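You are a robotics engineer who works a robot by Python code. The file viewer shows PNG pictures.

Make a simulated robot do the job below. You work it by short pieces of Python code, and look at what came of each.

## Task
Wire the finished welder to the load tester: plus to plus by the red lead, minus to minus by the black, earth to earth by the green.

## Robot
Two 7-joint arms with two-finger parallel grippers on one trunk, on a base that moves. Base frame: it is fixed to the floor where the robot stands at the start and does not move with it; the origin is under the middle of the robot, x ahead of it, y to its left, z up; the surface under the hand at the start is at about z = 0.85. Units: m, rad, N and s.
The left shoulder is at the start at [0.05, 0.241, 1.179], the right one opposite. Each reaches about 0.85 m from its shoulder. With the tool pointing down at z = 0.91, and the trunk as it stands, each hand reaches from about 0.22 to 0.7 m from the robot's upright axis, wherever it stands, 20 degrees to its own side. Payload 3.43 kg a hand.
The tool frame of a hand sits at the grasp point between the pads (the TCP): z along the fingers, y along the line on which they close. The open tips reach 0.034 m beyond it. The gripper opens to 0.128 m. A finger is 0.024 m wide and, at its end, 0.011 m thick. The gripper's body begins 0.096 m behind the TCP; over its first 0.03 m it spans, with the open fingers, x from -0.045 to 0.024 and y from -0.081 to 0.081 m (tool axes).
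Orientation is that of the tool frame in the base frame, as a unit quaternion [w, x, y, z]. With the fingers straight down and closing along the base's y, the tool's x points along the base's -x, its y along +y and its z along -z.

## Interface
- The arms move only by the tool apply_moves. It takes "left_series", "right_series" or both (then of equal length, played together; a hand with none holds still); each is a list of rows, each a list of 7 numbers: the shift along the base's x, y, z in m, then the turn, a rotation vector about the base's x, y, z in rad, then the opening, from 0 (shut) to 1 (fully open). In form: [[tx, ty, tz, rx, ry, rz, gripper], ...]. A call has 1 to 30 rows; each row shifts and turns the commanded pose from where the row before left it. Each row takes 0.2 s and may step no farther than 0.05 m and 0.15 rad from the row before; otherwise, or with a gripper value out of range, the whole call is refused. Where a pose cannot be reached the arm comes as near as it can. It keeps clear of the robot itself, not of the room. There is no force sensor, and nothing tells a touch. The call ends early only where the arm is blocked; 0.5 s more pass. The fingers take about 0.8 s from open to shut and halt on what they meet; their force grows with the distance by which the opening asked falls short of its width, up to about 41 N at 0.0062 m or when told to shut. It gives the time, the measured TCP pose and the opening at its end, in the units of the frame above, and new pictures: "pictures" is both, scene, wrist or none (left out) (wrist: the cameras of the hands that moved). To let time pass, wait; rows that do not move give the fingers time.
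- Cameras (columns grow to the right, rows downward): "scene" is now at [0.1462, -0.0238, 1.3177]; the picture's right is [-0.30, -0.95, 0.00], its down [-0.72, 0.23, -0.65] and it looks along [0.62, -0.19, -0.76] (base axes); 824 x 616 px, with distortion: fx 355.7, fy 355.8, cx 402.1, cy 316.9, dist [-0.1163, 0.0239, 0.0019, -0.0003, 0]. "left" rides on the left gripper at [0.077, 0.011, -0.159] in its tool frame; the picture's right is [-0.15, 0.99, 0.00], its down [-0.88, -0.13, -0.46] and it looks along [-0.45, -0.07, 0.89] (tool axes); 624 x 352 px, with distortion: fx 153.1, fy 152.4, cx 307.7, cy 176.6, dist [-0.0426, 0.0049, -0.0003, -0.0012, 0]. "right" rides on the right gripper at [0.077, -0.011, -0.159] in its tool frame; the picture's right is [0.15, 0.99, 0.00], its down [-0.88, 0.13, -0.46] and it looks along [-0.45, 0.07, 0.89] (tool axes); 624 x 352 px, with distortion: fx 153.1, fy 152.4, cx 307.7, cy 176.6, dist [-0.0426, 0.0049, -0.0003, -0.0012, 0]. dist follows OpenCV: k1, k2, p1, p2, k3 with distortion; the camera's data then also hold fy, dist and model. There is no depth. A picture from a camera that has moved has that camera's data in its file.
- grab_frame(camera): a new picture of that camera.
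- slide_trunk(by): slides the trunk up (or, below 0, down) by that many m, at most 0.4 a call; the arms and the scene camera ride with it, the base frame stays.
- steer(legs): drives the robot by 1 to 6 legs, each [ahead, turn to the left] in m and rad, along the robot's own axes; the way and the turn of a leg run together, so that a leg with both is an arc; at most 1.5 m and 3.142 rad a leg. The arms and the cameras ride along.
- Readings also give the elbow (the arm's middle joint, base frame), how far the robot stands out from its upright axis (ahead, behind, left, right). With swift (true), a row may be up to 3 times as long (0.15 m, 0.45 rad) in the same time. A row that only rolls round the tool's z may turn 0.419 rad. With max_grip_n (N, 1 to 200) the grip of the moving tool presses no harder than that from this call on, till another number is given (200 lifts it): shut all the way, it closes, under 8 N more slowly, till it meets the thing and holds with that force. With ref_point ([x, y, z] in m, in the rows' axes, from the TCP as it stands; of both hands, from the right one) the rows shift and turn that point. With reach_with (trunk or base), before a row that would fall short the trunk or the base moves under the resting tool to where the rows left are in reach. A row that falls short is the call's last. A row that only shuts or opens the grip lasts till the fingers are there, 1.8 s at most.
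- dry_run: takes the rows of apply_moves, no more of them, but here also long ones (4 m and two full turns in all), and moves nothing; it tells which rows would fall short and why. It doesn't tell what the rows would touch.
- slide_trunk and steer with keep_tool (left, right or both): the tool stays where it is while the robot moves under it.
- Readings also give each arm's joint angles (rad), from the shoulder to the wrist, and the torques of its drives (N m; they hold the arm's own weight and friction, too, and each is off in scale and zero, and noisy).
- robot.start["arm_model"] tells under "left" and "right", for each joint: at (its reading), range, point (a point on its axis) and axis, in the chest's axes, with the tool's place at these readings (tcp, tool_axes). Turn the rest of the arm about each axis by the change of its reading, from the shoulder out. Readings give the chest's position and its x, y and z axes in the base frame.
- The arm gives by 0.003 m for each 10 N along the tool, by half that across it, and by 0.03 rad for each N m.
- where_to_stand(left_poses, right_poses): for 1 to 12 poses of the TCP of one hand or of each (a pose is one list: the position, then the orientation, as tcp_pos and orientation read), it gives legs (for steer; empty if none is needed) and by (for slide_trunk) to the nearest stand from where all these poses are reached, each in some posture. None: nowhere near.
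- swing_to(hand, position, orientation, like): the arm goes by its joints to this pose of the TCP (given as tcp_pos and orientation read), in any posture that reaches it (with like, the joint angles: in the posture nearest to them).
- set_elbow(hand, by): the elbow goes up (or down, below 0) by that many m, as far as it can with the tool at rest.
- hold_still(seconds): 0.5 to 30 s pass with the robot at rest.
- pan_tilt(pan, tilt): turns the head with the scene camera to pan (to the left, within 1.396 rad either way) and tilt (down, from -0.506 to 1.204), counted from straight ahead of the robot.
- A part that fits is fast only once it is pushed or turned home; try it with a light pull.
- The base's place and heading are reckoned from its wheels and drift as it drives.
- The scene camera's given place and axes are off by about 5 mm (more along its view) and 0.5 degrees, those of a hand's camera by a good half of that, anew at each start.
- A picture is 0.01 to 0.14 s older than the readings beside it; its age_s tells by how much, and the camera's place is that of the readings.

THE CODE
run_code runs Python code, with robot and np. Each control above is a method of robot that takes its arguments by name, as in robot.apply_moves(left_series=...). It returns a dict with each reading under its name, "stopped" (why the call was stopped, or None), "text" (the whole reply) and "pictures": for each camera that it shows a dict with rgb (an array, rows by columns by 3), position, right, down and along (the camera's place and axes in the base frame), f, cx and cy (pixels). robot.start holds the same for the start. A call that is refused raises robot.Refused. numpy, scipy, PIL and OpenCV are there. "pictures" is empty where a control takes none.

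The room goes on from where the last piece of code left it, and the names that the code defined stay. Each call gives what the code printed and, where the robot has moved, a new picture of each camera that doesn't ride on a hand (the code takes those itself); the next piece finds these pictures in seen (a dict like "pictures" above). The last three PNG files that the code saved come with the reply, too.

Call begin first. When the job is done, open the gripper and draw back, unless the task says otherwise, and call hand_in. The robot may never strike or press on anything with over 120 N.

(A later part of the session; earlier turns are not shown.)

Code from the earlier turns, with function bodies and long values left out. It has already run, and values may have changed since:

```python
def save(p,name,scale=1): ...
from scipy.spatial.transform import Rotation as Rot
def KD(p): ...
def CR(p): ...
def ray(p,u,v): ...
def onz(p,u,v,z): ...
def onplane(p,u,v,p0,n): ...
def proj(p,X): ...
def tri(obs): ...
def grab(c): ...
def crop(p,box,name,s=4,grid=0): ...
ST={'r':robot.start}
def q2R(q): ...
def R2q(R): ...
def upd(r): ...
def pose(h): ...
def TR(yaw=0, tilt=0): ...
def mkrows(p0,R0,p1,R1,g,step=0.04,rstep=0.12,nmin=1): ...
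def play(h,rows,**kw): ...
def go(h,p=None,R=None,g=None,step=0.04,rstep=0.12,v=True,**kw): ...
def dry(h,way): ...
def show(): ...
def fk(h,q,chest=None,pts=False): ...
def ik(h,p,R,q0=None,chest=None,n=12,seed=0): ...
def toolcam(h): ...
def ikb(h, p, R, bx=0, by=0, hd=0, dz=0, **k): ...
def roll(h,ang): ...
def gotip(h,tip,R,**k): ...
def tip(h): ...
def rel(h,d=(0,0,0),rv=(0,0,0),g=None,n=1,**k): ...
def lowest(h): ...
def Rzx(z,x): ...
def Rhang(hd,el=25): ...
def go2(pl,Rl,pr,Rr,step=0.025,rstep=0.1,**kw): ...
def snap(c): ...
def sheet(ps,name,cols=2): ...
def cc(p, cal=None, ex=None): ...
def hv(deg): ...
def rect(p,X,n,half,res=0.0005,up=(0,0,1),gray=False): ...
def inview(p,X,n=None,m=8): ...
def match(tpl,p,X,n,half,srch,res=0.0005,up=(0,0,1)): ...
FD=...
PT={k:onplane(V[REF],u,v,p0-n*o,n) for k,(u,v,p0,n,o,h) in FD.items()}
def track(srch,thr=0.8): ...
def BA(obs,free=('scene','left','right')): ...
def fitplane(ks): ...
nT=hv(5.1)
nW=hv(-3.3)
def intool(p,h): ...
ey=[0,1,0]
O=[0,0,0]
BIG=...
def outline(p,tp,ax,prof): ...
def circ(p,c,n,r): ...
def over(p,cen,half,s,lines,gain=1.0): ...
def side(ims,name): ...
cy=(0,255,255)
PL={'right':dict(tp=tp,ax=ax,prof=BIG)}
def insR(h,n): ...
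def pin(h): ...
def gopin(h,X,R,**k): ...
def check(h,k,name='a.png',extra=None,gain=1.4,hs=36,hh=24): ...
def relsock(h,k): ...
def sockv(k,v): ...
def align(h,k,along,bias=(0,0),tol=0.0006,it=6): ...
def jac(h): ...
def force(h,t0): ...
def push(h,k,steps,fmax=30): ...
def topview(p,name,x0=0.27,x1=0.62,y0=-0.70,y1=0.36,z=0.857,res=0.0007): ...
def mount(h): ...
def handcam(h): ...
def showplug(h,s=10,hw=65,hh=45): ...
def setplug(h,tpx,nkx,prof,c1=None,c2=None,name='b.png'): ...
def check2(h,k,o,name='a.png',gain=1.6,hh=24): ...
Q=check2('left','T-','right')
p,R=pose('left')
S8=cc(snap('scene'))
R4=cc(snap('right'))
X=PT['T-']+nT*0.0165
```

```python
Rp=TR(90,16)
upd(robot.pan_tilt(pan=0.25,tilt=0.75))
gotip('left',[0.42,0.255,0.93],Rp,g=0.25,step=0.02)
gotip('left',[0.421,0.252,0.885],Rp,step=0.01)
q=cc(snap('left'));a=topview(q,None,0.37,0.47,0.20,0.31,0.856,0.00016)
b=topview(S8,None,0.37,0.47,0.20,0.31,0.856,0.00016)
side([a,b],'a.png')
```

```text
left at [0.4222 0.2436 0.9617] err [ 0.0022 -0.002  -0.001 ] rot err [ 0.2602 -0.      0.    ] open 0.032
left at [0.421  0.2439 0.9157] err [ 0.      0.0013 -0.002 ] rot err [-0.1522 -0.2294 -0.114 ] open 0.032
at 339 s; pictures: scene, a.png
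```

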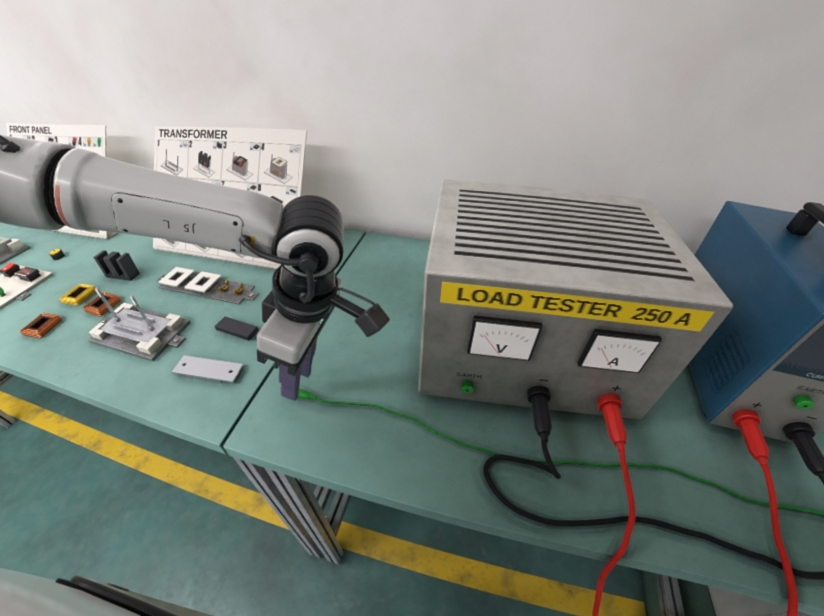

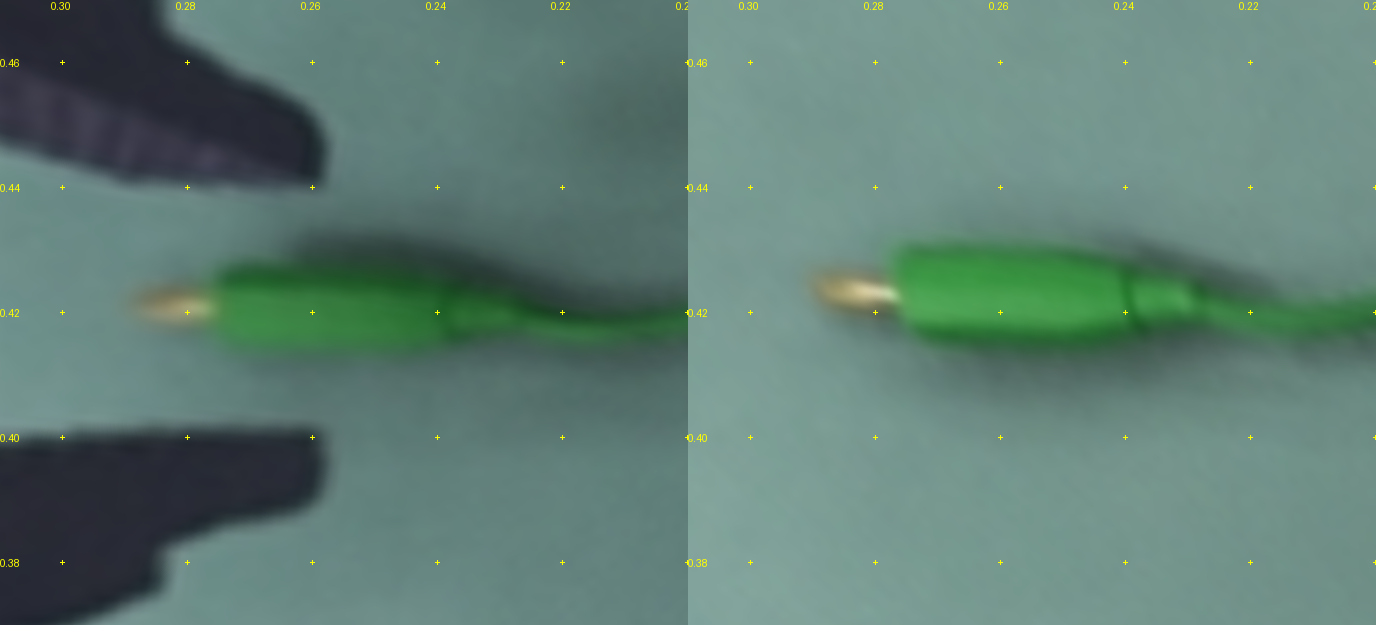

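```python
def touchdown(h,xy,R,zs=(0.868,0.859)):
    for z in zs: gotip(h,[*xy,z],R,step=0.006,v=False)
    t0=np.array(ST['r'][h+'_joint torques'])
    for i in range(7):
        e=np.array(xy)-tip(h)[:2]
        rel(h,(*(0.5*e),-0.0015));F=force(h,t0);print(np.round(tip(h),4),round(lowest(h),4),np.round(F,1))
        if F[2]<-2.0 or lowest(h)<0.8495:break
touchdown('left',(0.4208,0.2555),Rp)
```

```text
[0.4206 0.2553 0.857 ] 0.8535 [-0.2 -0.1  0.7]
[0.4211 0.2547 0.8559] 0.8524 [ 0.7 -1.  -1.5]
[0.4213 0.2561 0.853 ] 0.8495 [-0.4 -0.3 -0.6]
[0.4212 0.2561 0.8532] 0.8497 [ 0.4 -0.4 -2.7]
at 344 s; pictures: scene
```

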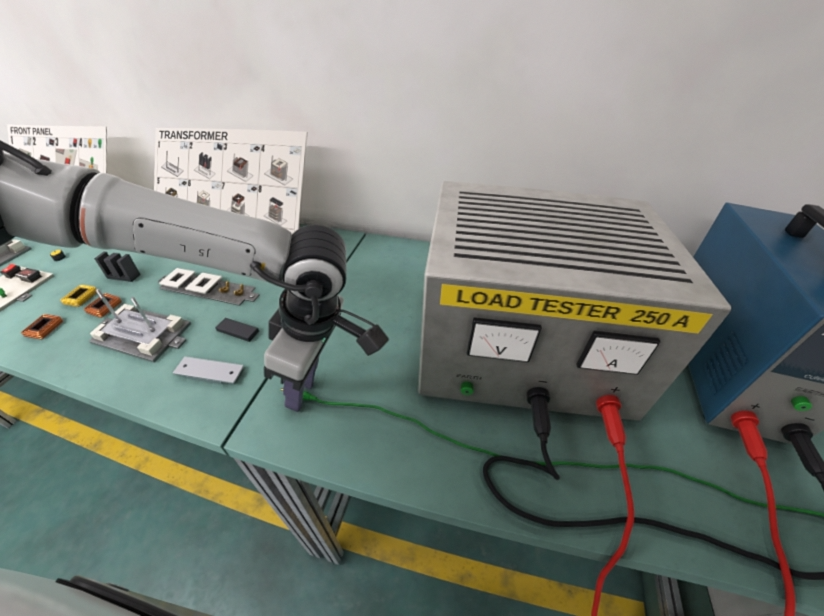

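```python
rel('left',(0,0,0.0015))
r=rel('left',g=0.0,max_grip_n=200);print(r['left_opening'])
gpl=pose('left');print(gpl[1].T@(np.array([0.4212,0.289,0.8565])-gpl[0]))
rel('left',(0,0,0.03),n=3);print(ST['r']['left_opening'])
a=over(handcam('left'),(306,166),30,12,[],1.2)
upd(robot.pan_tilt(pan=-0.1,tilt=0.75))
gotip('left',[0.415,0.30,0.925],Rp,step=0.008)
gotip('left',[0.41,0.41,0.93],Rp,step=0.008)
b=over(handcam('left'),(306,166),30,12,[],1.2);side([a,b],'a.png')
topview(cc(snap('scene')),'b.png',x0=0.2)
```

```text
0.0117
[-0.0322  0.0001  0.0406]
0.0117
left at [0.4156 0.2914 0.9578] err [0.0006 0.0008 0.0001] rot err [-0.3127 -0.252   0.0464] open 0.0117
left at [0.4101 0.4008 0.9619] err [ 0.0001  0.0002 -0.0008] rot err [0.18   0.2407 0.0338] open 0.0117
at 352 s; pictures: scene, a.png, b.png
```

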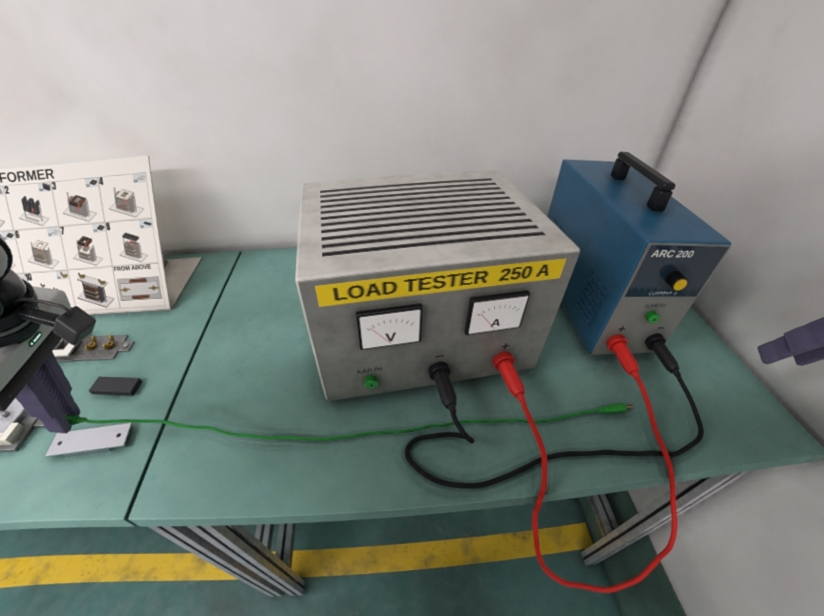

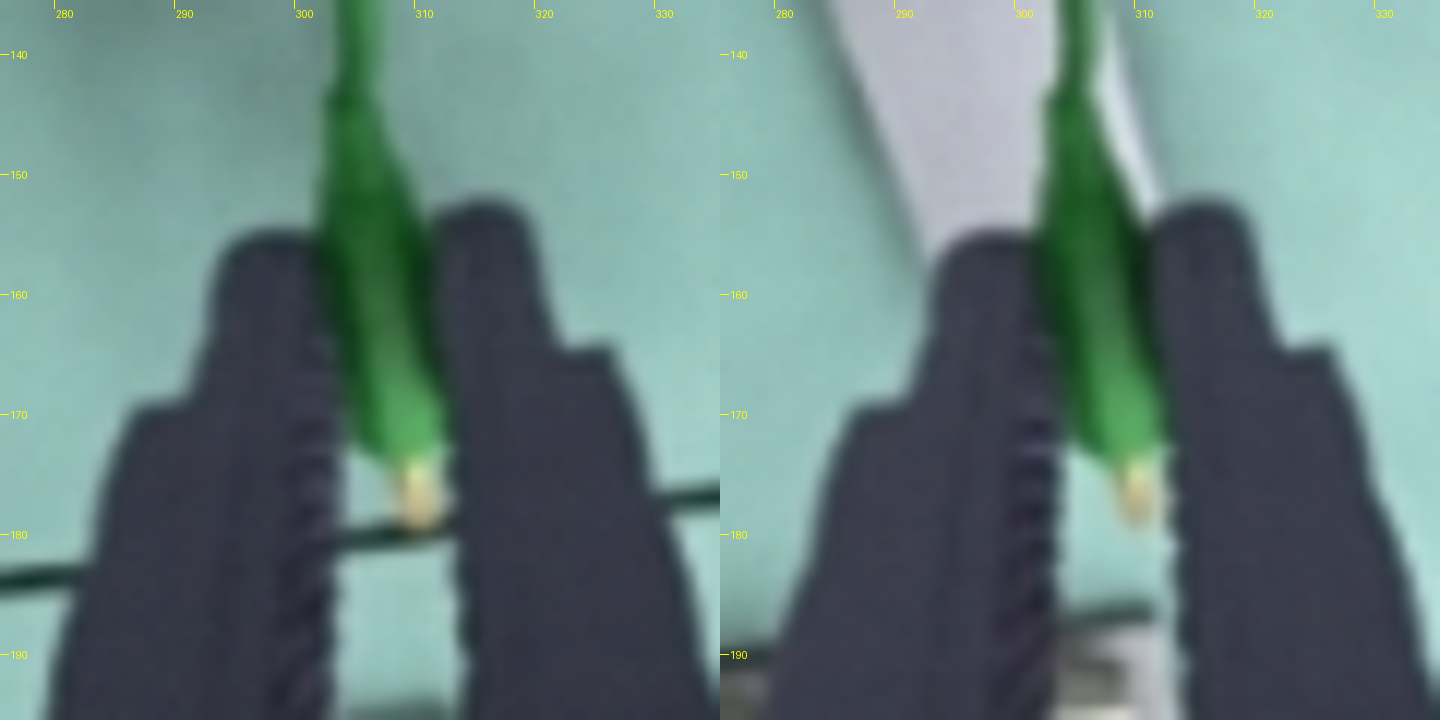

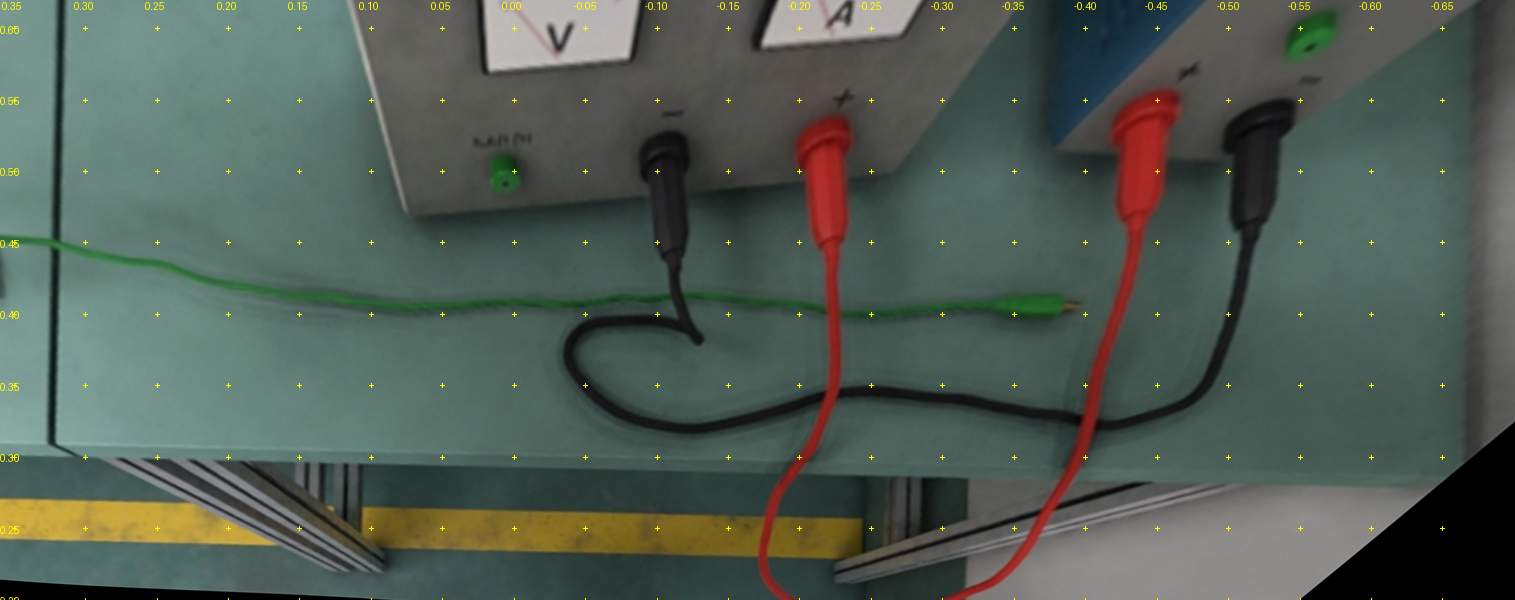

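```python
gotip('left',[0.40,0.445,0.99],Rp,step=0.008)
Rq=TR(-90,16)
print(dry('right',[([0.38,-0.4,1.03],TR(-60,18)),([0.40,-0.31,0.96],Rq),([0.405,-0.31,0.886],Rq),([0.40,-0.33,1.0],Rq),([0.40,-0.42,1.0],TR(-3,16)),([0.47,-0.434,0.99],TR(-3,16))]))
topview(cc(snap('scene')),'b.png',x0=0.2)
go('right',[0.38,-0.4,1.03],TR(-60,18),g=0.25,step=0.025)
gotip('right',[0.40,-0.315,0.95],Rq,step=0.02)
q=cc(snap('right'));a=topview(q,'a.png',0.33,0.47,-0.42,-0.24,0.856,0.0002)
```

```text
left at [0.4002 0.4345 1.0217] err [ 0.0002 -0.0011 -0.001 ] rot err [ 0.0195 -0.2634  0.1267] open 0.0117
every row is in reach
right at [ 0.3813 -0.4009  1.0324] err [ 0.0013 -0.0009  0.0024] rot err [-0.1487  0.1406 -0.0678] open 0.0321
right at [ 0.3978 -0.3052  0.9806] err [-0.0022  0.0004 -0.0021] rot err [ 0.0608 -0.0451 -0.3211] open 0.0321
at 358 s; pictures: scene, b.png, a.png
```

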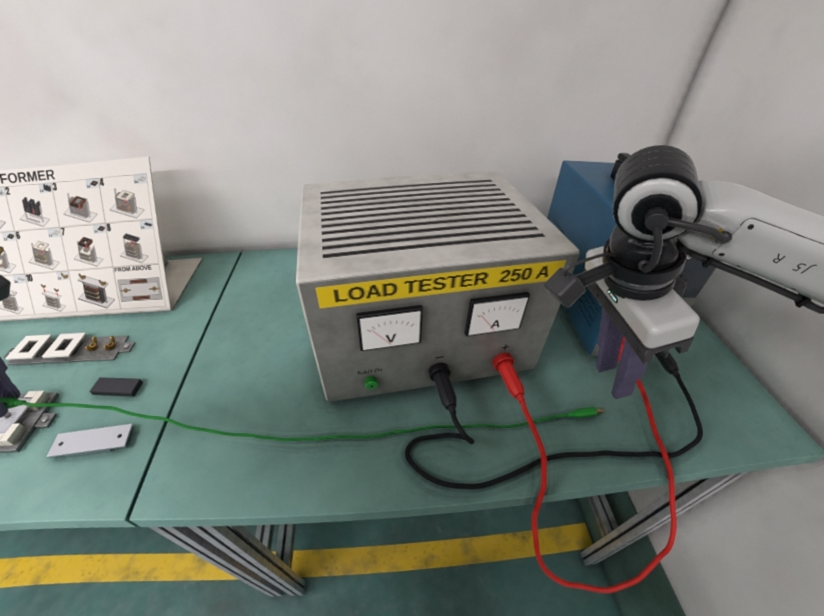

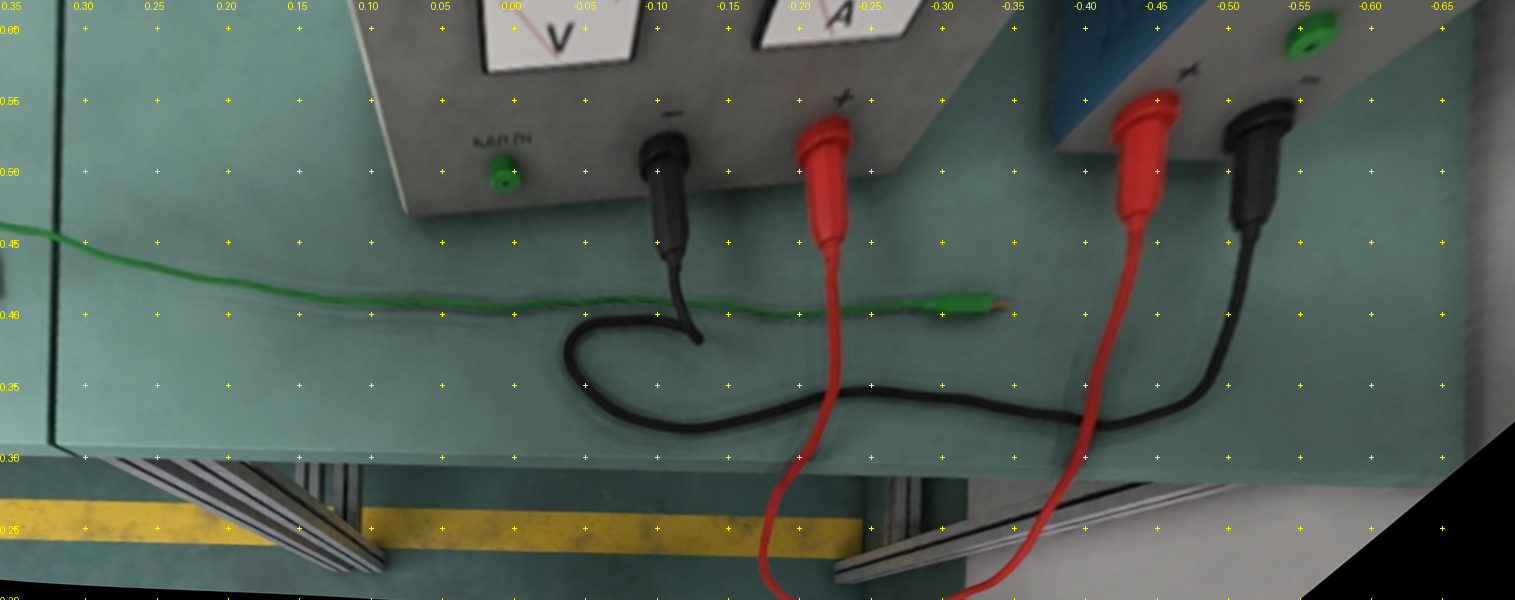

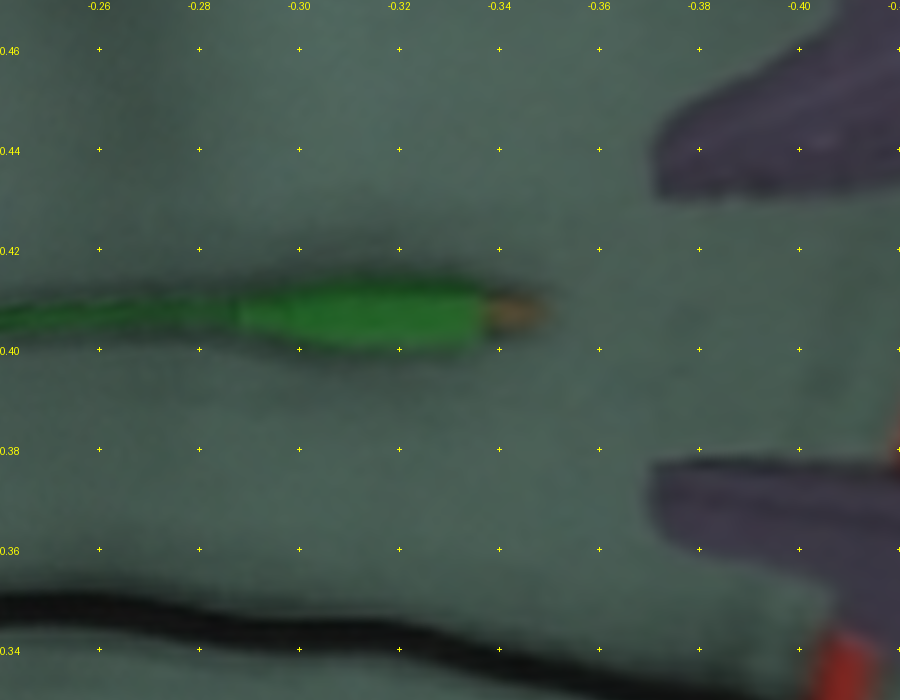

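```python
gotip('right',[0.407,-0.315,0.89],Rq,step=0.012)
q=cc(snap('right'));a=topview(q,'a.png',0.36,0.45,-0.38,-0.26,0.856,0.00016)
touchdown('right',(0.407,-0.3155),Rq)
```

```text
right at [ 0.4077 -0.3055  0.9231] err [0.0007 0.0001 0.0004] rot err [-0.0195  0.1254  0.3098] open 0.0321
[ 0.407  -0.3146  0.858 ] 0.8547 [-0.8  0.3 -0.3]
[ 0.4069 -0.3159  0.856 ] 0.8527 [-0.1 -0.2 -0.4]
[ 0.4068 -0.3169  0.8546] 0.8513 [ 0.8  1.3 -2.1]
at 363 s; pictures: scene, a.png
```

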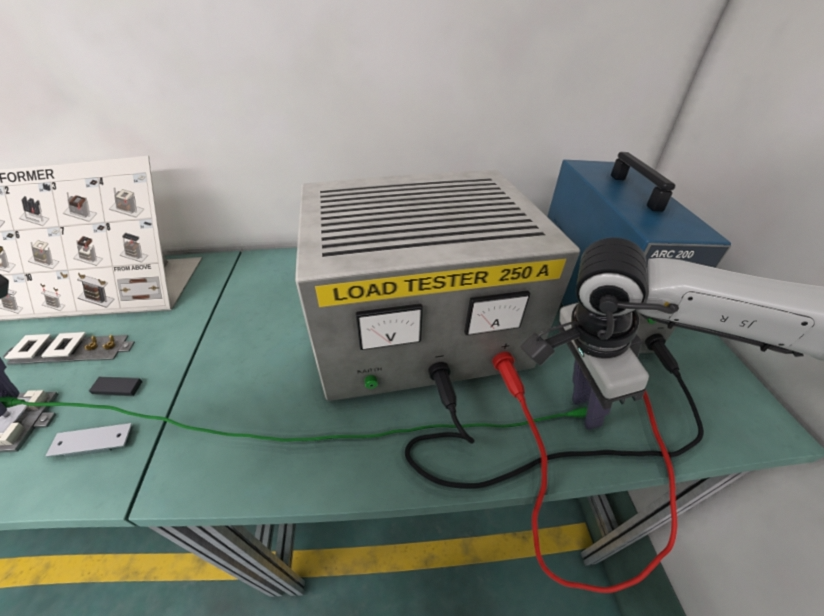

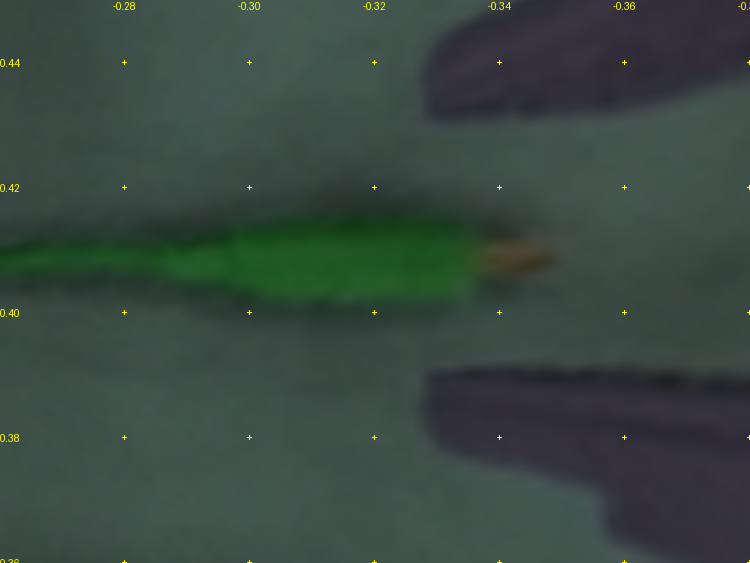

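```python
t0=np.array(ST['r']['right_joint torques'])
for i in range(2):
    rel('right',(0.0003,0.0003,-0.0013));F=force('right',t0);print(tip('right'),lowest('right'),F)
    if F[2]<-2:break
rel('right',(0,0,0.0015));print(lowest('right'))
r=rel('right',g=0.0,max_grip_n=200);print(r['right_opening'])
gpr=pose('right');print(gpr[1].T@(np.array([0.408,-0.349,0.8565])-gpr[0]))
gotip('left',[0.39,0.33,0.96],Rp,step=0.015)
rel('right',(0,0,0.04),n=3);print(ST['r']['right_opening'])
gotip('left',[0.385,0.24,0.95],Rp,step=0.015)
gotip('right',[0.39,-0.32,0.97],Rq,step=0.012)
a=over(handcam('right'),(306,166),30,12,[],1.5);side([a],'a.png')
```

```text
[ 0.4069 -0.3159  0.854 ] 0.850652426557667 [-1.4108 -1.4948  2.1743]
[ 0.4069 -0.316   0.854 ] 0.850696403004958 [ 1.759  -0.2662 -1.6144]
0.8506963148589914
0.0117
[-0.0324  0.0008  0.0406]
left at [0.3882 0.3186 0.9935] err [-0.0018 -0.002   0.0008] rot err [0.0082 0.2294 0.114 ] open 0.0117
0.0117
left at [0.3869 0.2299 0.9817] err [ 0.0019 -0.0007 -0.001 ] rot err [ 0.0997 -0.1831  0.138 ] open 0.0117
right at [ 0.3915 -0.3103  1.0022] err [ 0.0015  0.0003 -0.0005] rot err [-0.0195  0.0577 -0.1718] open 0.0117
at 372 s; pictures: scene, a.png
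```

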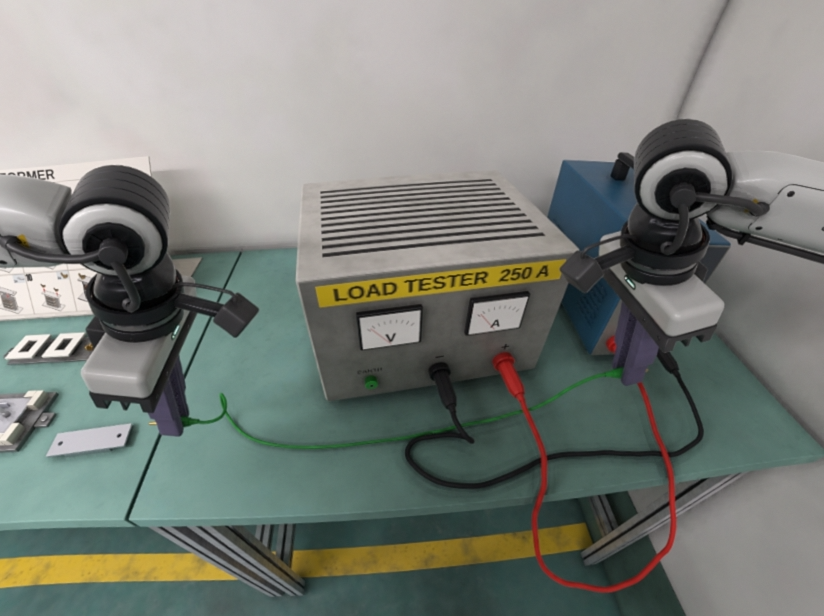

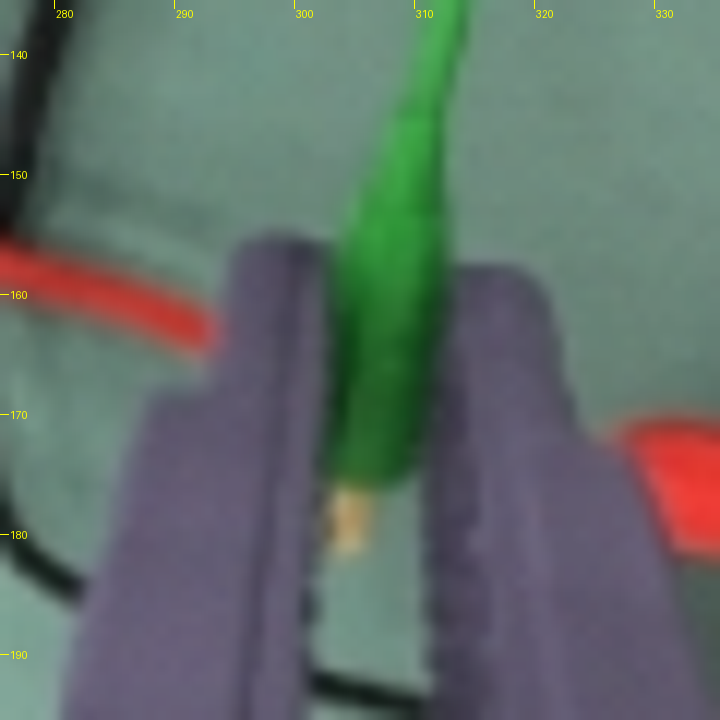

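```python
upd(robot.hold_still(seconds=0.5));print(ST['r']['left_opening'],ST['r']['right_opening'],tip('left'),tip('right'))
SM=[(0.0,0.0005),(0.0006,0.0014),(0.002,0.002),(0.015,0.002),(0.015,0.0058),(0.0165,0.0065),(0.042,0.0065),(0.051,0.0045),(0.051,0.0035),(0.061,0.0028)]
t=np.radians(16)
PL['right']=dict(tp=np.array([-0.0324,0,0.0406]),ax=np.array([-np.cos(t),0,np.sin(t)]),prof=SM)
PL['left']=dict(tp=np.array([-0.0322,0,0.0406]),ax=np.array([-np.cos(t),0,np.sin(t)]),prof=SM)
Rs=Rot.from_rotvec(hv(10)*np.radians(12)).as_matrix()@TR(10,16)
print(dry('right',[([0.38,-0.35,1.01],TR(-40,16)),([0.39,-0.39,1.01],Rs)]))
gotip('left',[0.385,0.19,0.945],Rp,step=0.015)
go('right',[0.38,-0.35,1.01],TR(-40,16),step=0.015,rstep=0.08)
go('right',[0.39,-0.39,1.01],Rs,step=0.015,rstep=0.08)
upd(robot.pan_tilt(pan=-0.45,tilt=0.72))
upd(robot.hold_still(seconds=0.5))
P1,PR=showplug('right',14,42,32)
```

```text
0.0117 0.0117 [0.3874 0.2402 0.9487] [ 0.3917 -0.3198  0.9693]
every row is in reach
left at [0.3837 0.1808 0.9766] err [-0.0013  0.0002 -0.0011] rot err [ 0.2602  0.2056 -0.2984] open 0.0117
right at [ 0.3791 -0.3503  1.0114] err [-0.0009 -0.0003  0.0014] rot err [-0.0203  0.1092  0.0811] open 0.0117
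right at [ 0.3894 -0.3889  1.0069] err [-0.0006  0.0011 -0.0031] rot err [ 0.0431 -0.0908 -0.3912] open 0.0117
[ 0.1062  0.4447 -0.2651]
at 381 s; pictures: scene, a.png
```

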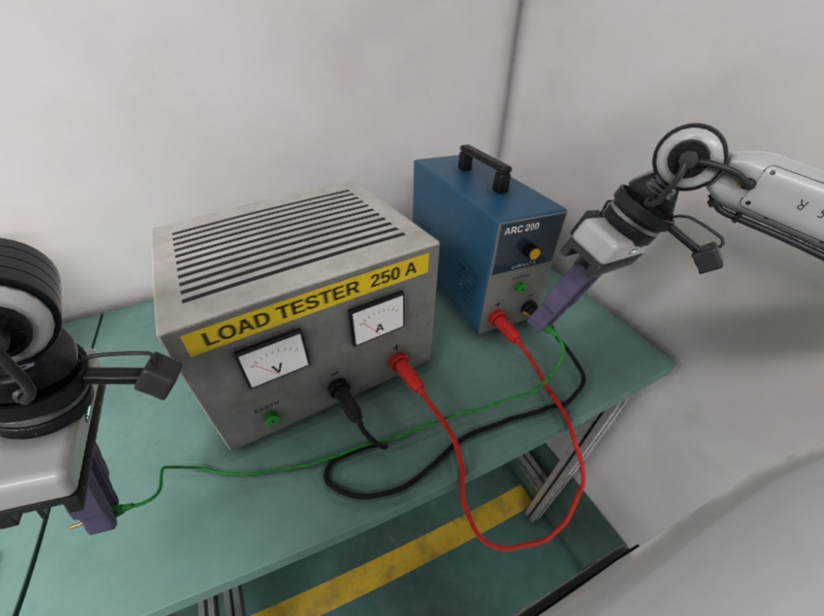

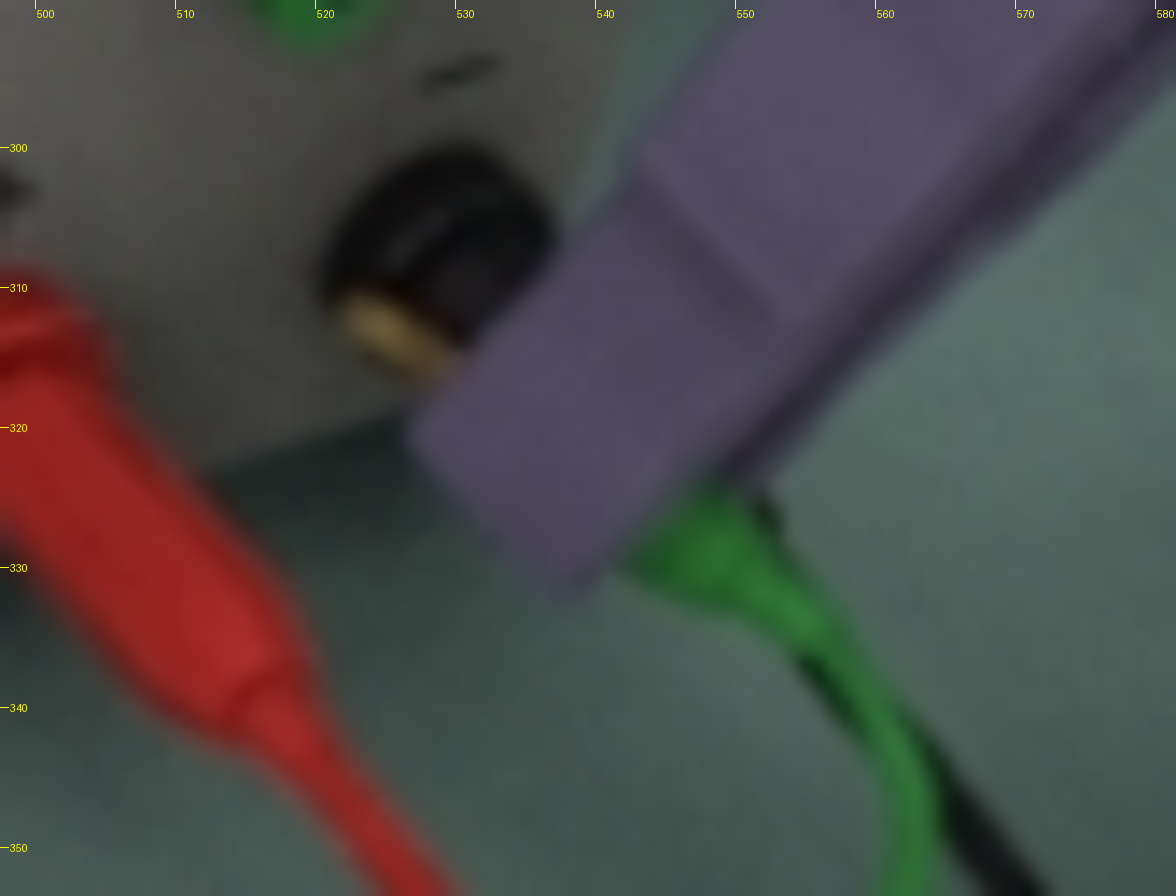

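```python
setplug('right',(522,311),(555,334.5),SM,(526,320.7),(538.3,333.5))
print('hand cam tip on mid-plane',onplane(PR,304.3,181.6,O,ey), proj(PR,PL['right']['tp']))
```

```text
finger corners [-0.0132  0.0168  0.0328] [0.0123 0.0168 0.0314]
tip [-0.0322  0.      0.0384] corrected [-0.0318  0.      0.0393] len 0.06074898896764413 tilt 14.774778831745703
hand cam tip on mid-plane [-0.02    0.      0.0184] [[303.5498 181.6804]]
at 381 s; pictures: b.png
```

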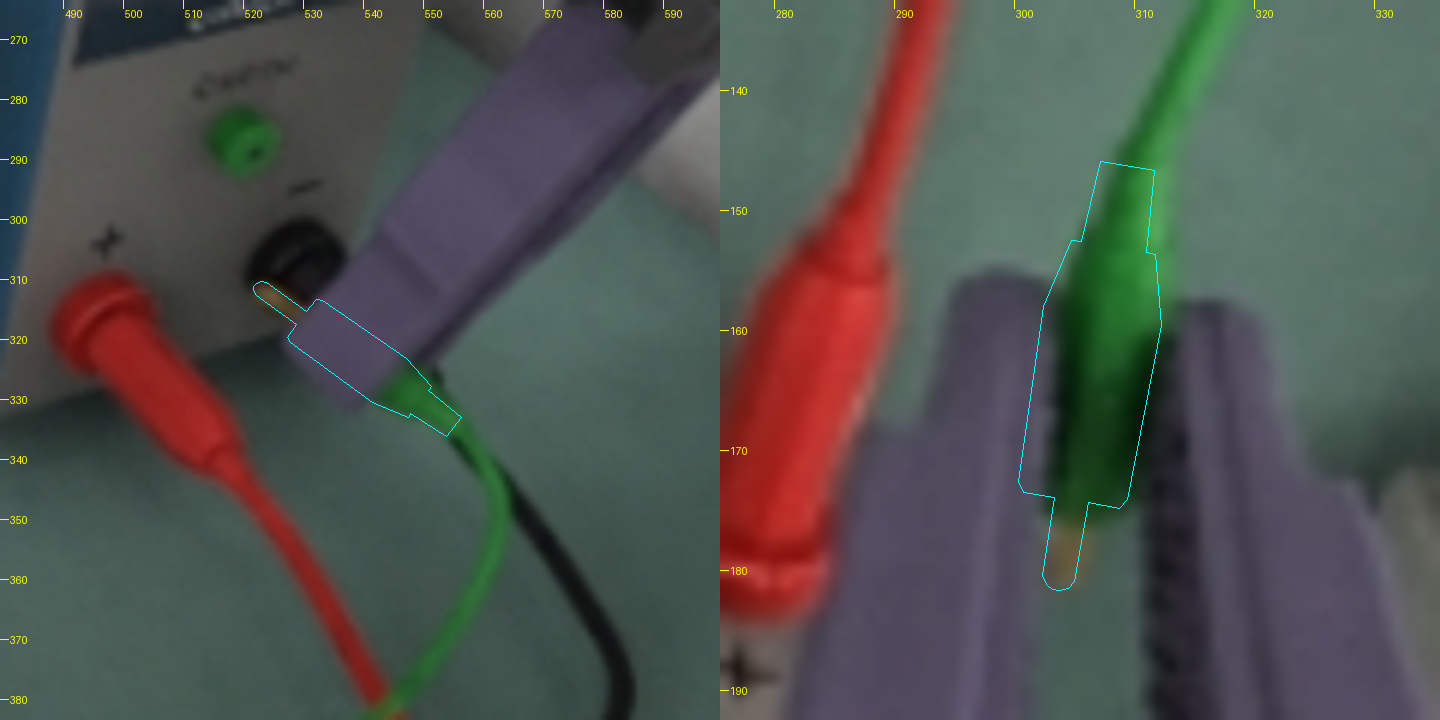

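```python
t=np.radians(15.4)
PL['right']=dict(tp=np.array([-0.032,0.0011,0.0397]),ax=np.array([-np.cos(t),0,np.sin(t)]),prof=SM)
Ri=insR('right',nW)
gotip('left',[0.385,0.15,0.945],Rp,step=0.015)
gopin('right',PT['WE']-nW*0.035+[0,0,0.005],Ri,step=0.015,rstep=0.08)
align('right','WE',-0.010,tol=0.0007,it=4)
upd(robot.hold_still(seconds=0.5))
Q=check('right','WE',gain=1.5,hs=20,hh=15)
```

```text
left at [0.3853 0.1408 0.9789] err [0.0003 0.0002 0.0012] rot err [-0.072  -0.1717  0.0577] open 0.0117
right at [ 0.4164 -0.4315  0.9957] err [ 0.0019 -0.0005  0.0015] rot err [-0.2398 -0.1234 -0.0872] open 0.0117
aligned 1 [-11.0669   0.2409   0.2052]
pin rel. socket: along -0.0115 left 0.0001 up 0.0003 axis [ 0.9984 -0.0571  0.0024]
at 385 s; pictures: scene, a.png
```

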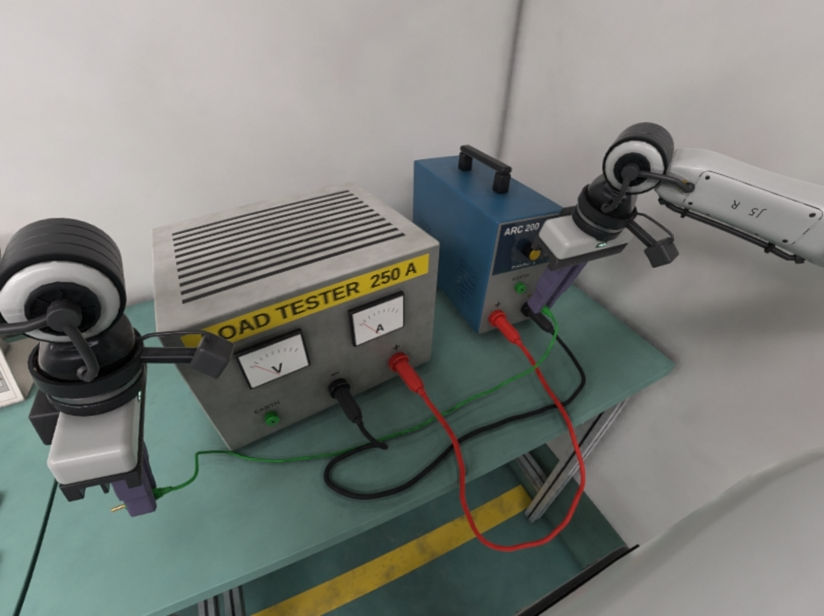

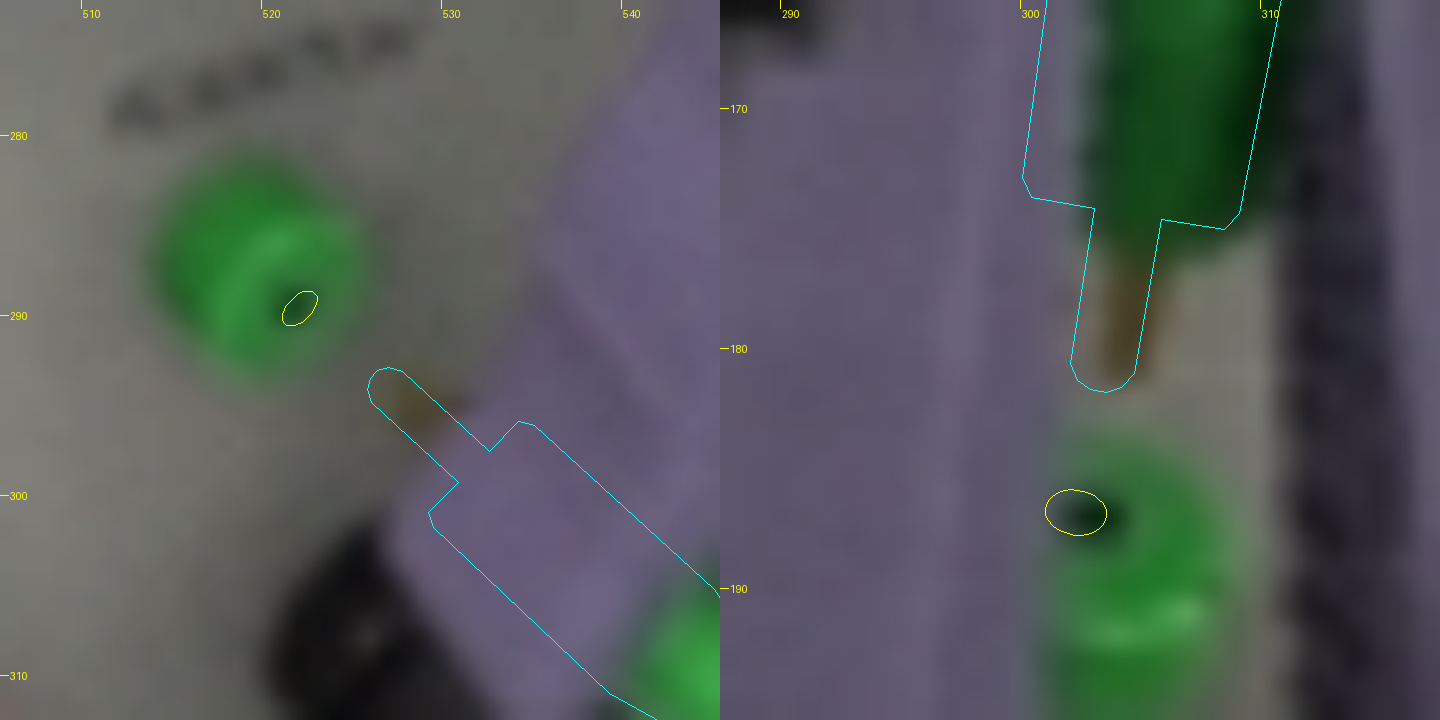

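```python
def creep(h,k,n_,s=0.002,bias=(0,0),fmax=7):
    n=FD[k][3];t0=np.array(ST['r'][h+'_joint torques'])
    for i in range(n_):
        e=relsock(h,k);c=np.array([s,0,0])
        if e[0]<-0.001: c[1:]=0.4*(np.array(bias)-e[1:])
        rel(h,sockv(k,c));F=force(h,t0);print(np.round(relsock(h,k)*1000,1),np.round(F,1))
        if F@n>fmax: print('force stop');break
creep('right','WE',4)
Q=check('right','WE',name='a.png',gain=1.5,hs=20,hh=15)
```

```text
[-9.9 -0.6  0.4] [ 1.7  0.6 -1.8]
[-7.3 -1.1 -0.6] [ 0.6  0.7 -0.7]
[-6.2 -0.7 -0.4] [ 1.4  1.  -0.9]
[-3.8  1.2 -0.2] [ 1.2  0.6 -0.7]
pin rel. socket: along -0.0038 left 0.0012 up -0.0002 axis [ 0.9984 -0.0571  0.0024]
at 388 s; pictures: scene, a.png
```

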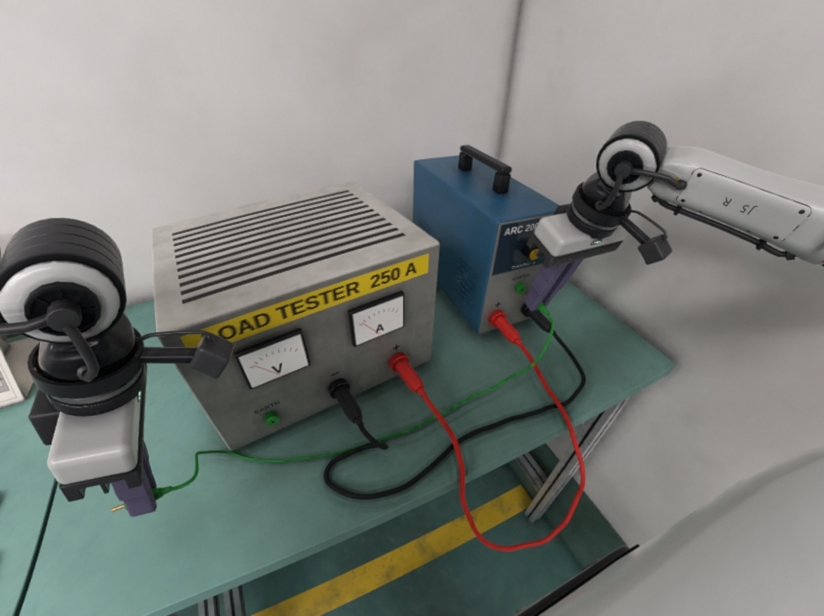

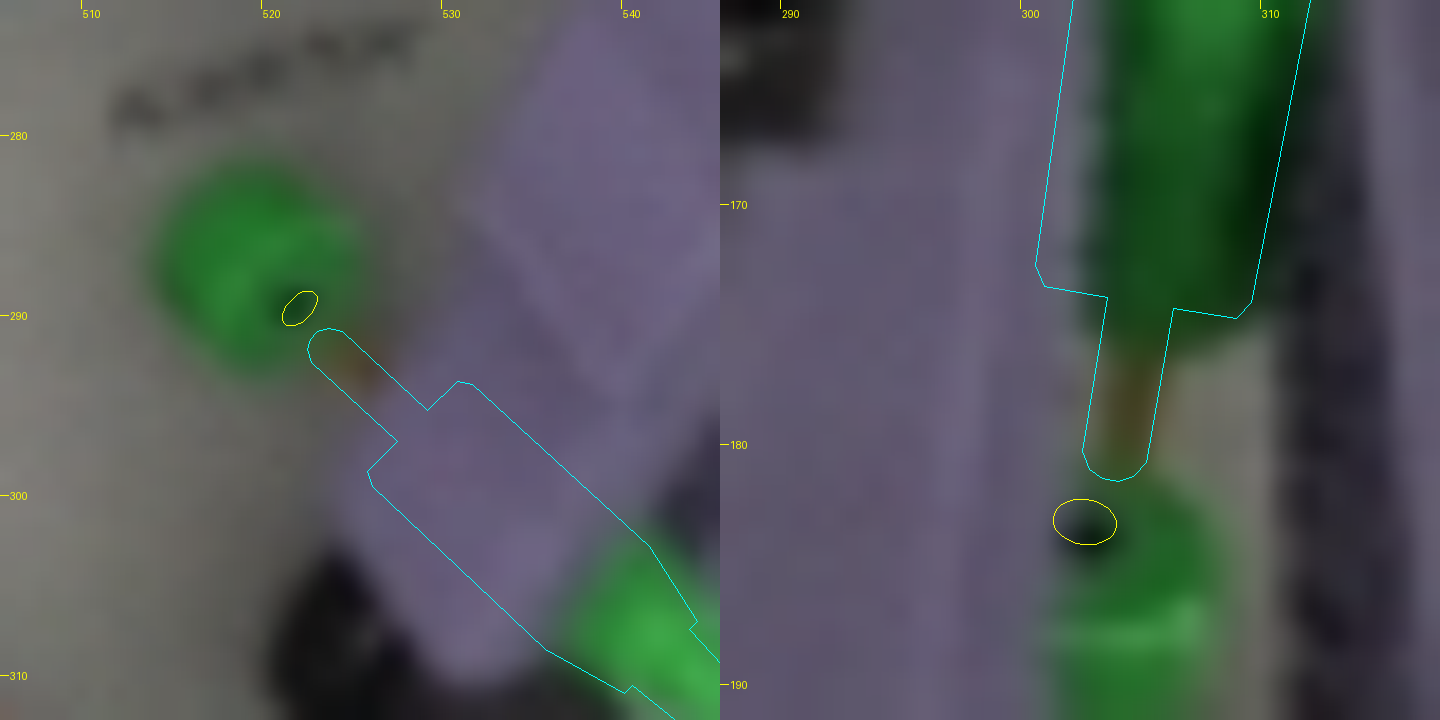

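```python
rel('right',sockv('WE',[0.001,-0.0012,0.0005]));print(relsock('right','WE')*1000)
push('right','WE',[0.002]*6,fmax=8)
Q=check('right','WE',name='a.png',gain=1.5,hs=20,hh=15)
```

```text
[-3.0612 -1.3308 -0.1952]
cmd -1.1 is [-1.4 -1.7  0. ] F [ 0.4  0.8 -1.3] open 0.0117 ax [ 0.998 -0.059  0.002]
cmd 0.9 is [ 1.3 -0.2  0. ] F [-0.1  0.5 -0.5] open 0.0117 ax [ 0.998 -0.059  0.002]
cmd 2.9 is [3.6 1.1 1. ] F [-1.4  0.2 -0.1] open 0.0117 ax [ 0.998 -0.059  0.002]
cmd 4.9 is [5.6 0.1 0.1] F [1.  0.8 0.5] open 0.0117 ax [ 0.998 -0.059  0.002]
cmd 6.9 is [ 5.4 -0.3 -0.5] F [2.6 1.1 2.4] open 0.0117 ax [ 0.998 -0.059 -0.004]
cmd 8.9 is [ 8.3 -0.  -1.6] F [2.5 0.2 3.4] open 0.0117 ax [ 0.998 -0.059 -0.006]
pin rel. socket: along 0.0083 left -0.0000 up -0.0016 axis [ 0.9983 -0.0588 -0.0059]
at 391 s; pictures: scene, a.png
```

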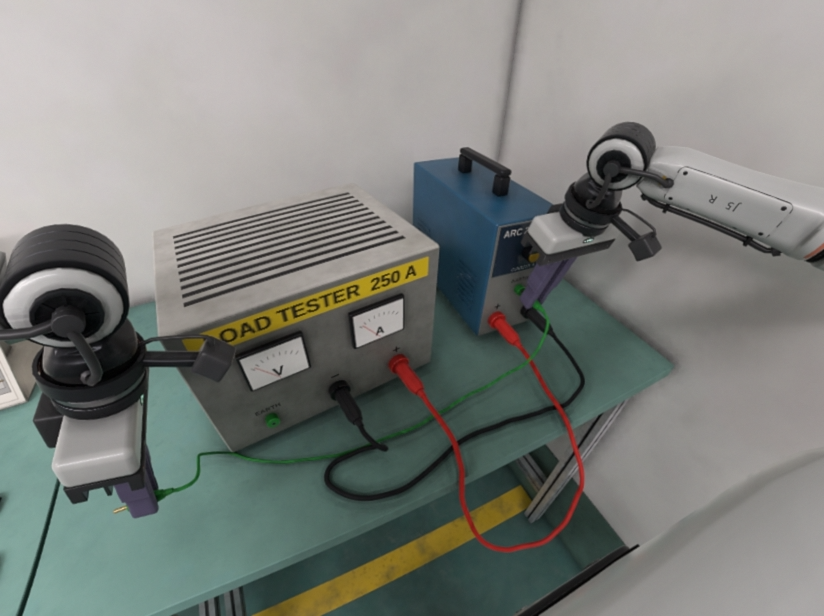

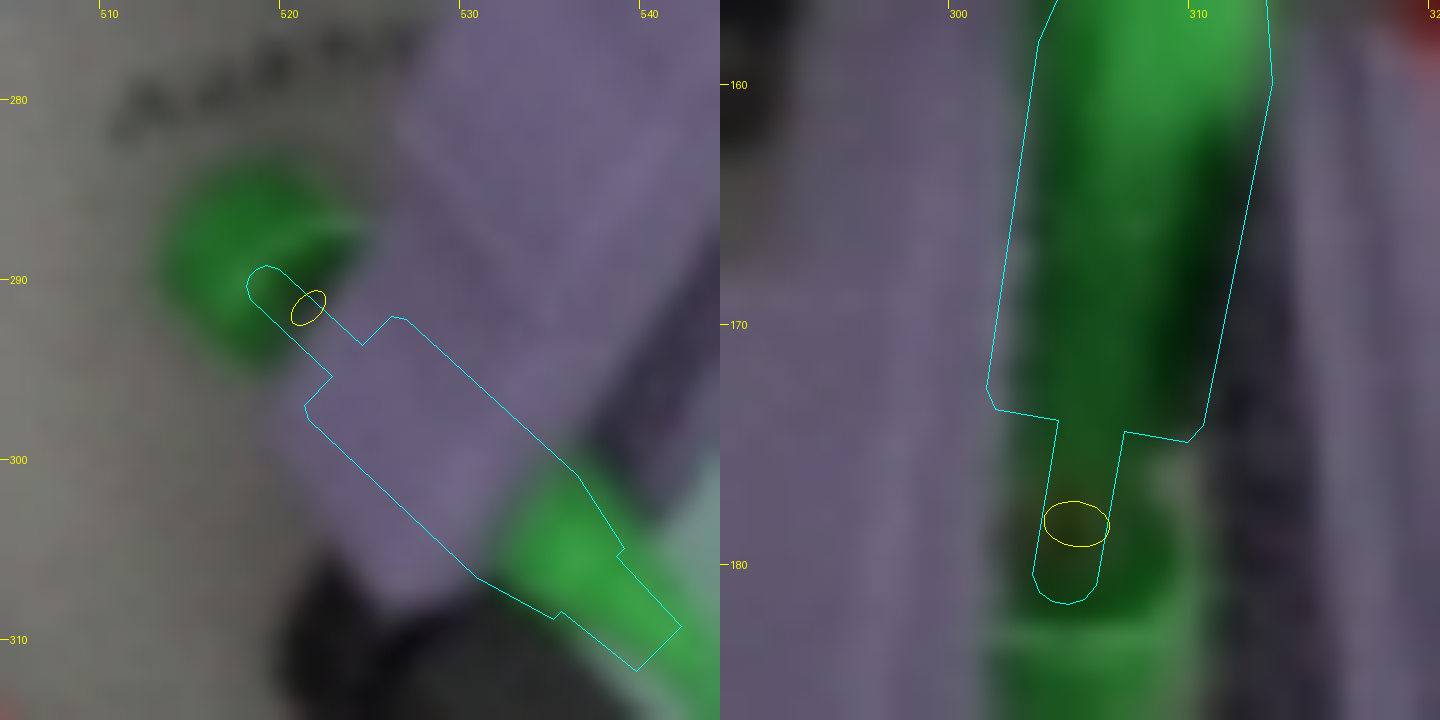

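```python
rel('right',(0,0,-0.0007))
push('right','WE',[0.002]*9,fmax=15)
Q=check('right','WE',name='a.png',gain=1.5,hs=20,hh=15)
```

```text
cmd 10.6 is [10.8  0.3 -1.6] F [-0.9 -0.2  0.9] open 0.0117 ax [ 0.998 -0.059 -0.004]
cmd 12.6 is [11.9 -0.7 -1.9] F [ 0.1 -0.5  0.4] open 0.0117 ax [ 0.998 -0.059 -0.004]
cmd 14.6 is [12.4  0.2 -1.5] F [ 1.7 -1.2  0.2] open 0.0117 ax [ 0.998 -0.059 -0.006]
cmd 16.6 is [12.9  0.2 -1.5] F [ 3.8 -1.7  0.5] open 0.0117 ax [ 0.998 -0.059 -0.008]
cmd 18.6 is [14.4 -0.1 -0.9] F [ 6.8 -0.5 -2.4] open 0.0117 ax [ 0.998 -0.059 -0.01 ]
cmd 20.6 is [16.  -0.1 -2.1] F [ 8.2 -1.6  0.5] open 0.0117 ax [ 0.998 -0.057 -0.014]
cmd 22.6 is [19.5 -0.7 -2.3] F [ 5.7 -0.8 -1.2] open 0.0117 ax [ 0.998 -0.059 -0.008]
cmd 24.6 is [19.5 -0.5 -2.4] F [10.1 -2.4  0.2] open 0.0117 ax [ 0.998 -0.057 -0.014]
cmd 26.6 is [19.5 -0.5 -2.5] F [14.1 -2.7 -0.3] open 0.0117 ax [ 0.998 -0.057 -0.02 ]
pin rel. socket: along 0.0195 left -0.0005 up -0.0025 axis [ 0.9982 -0.0565 -0.02  ]
at 396 s; pictures: scene, a.png
```

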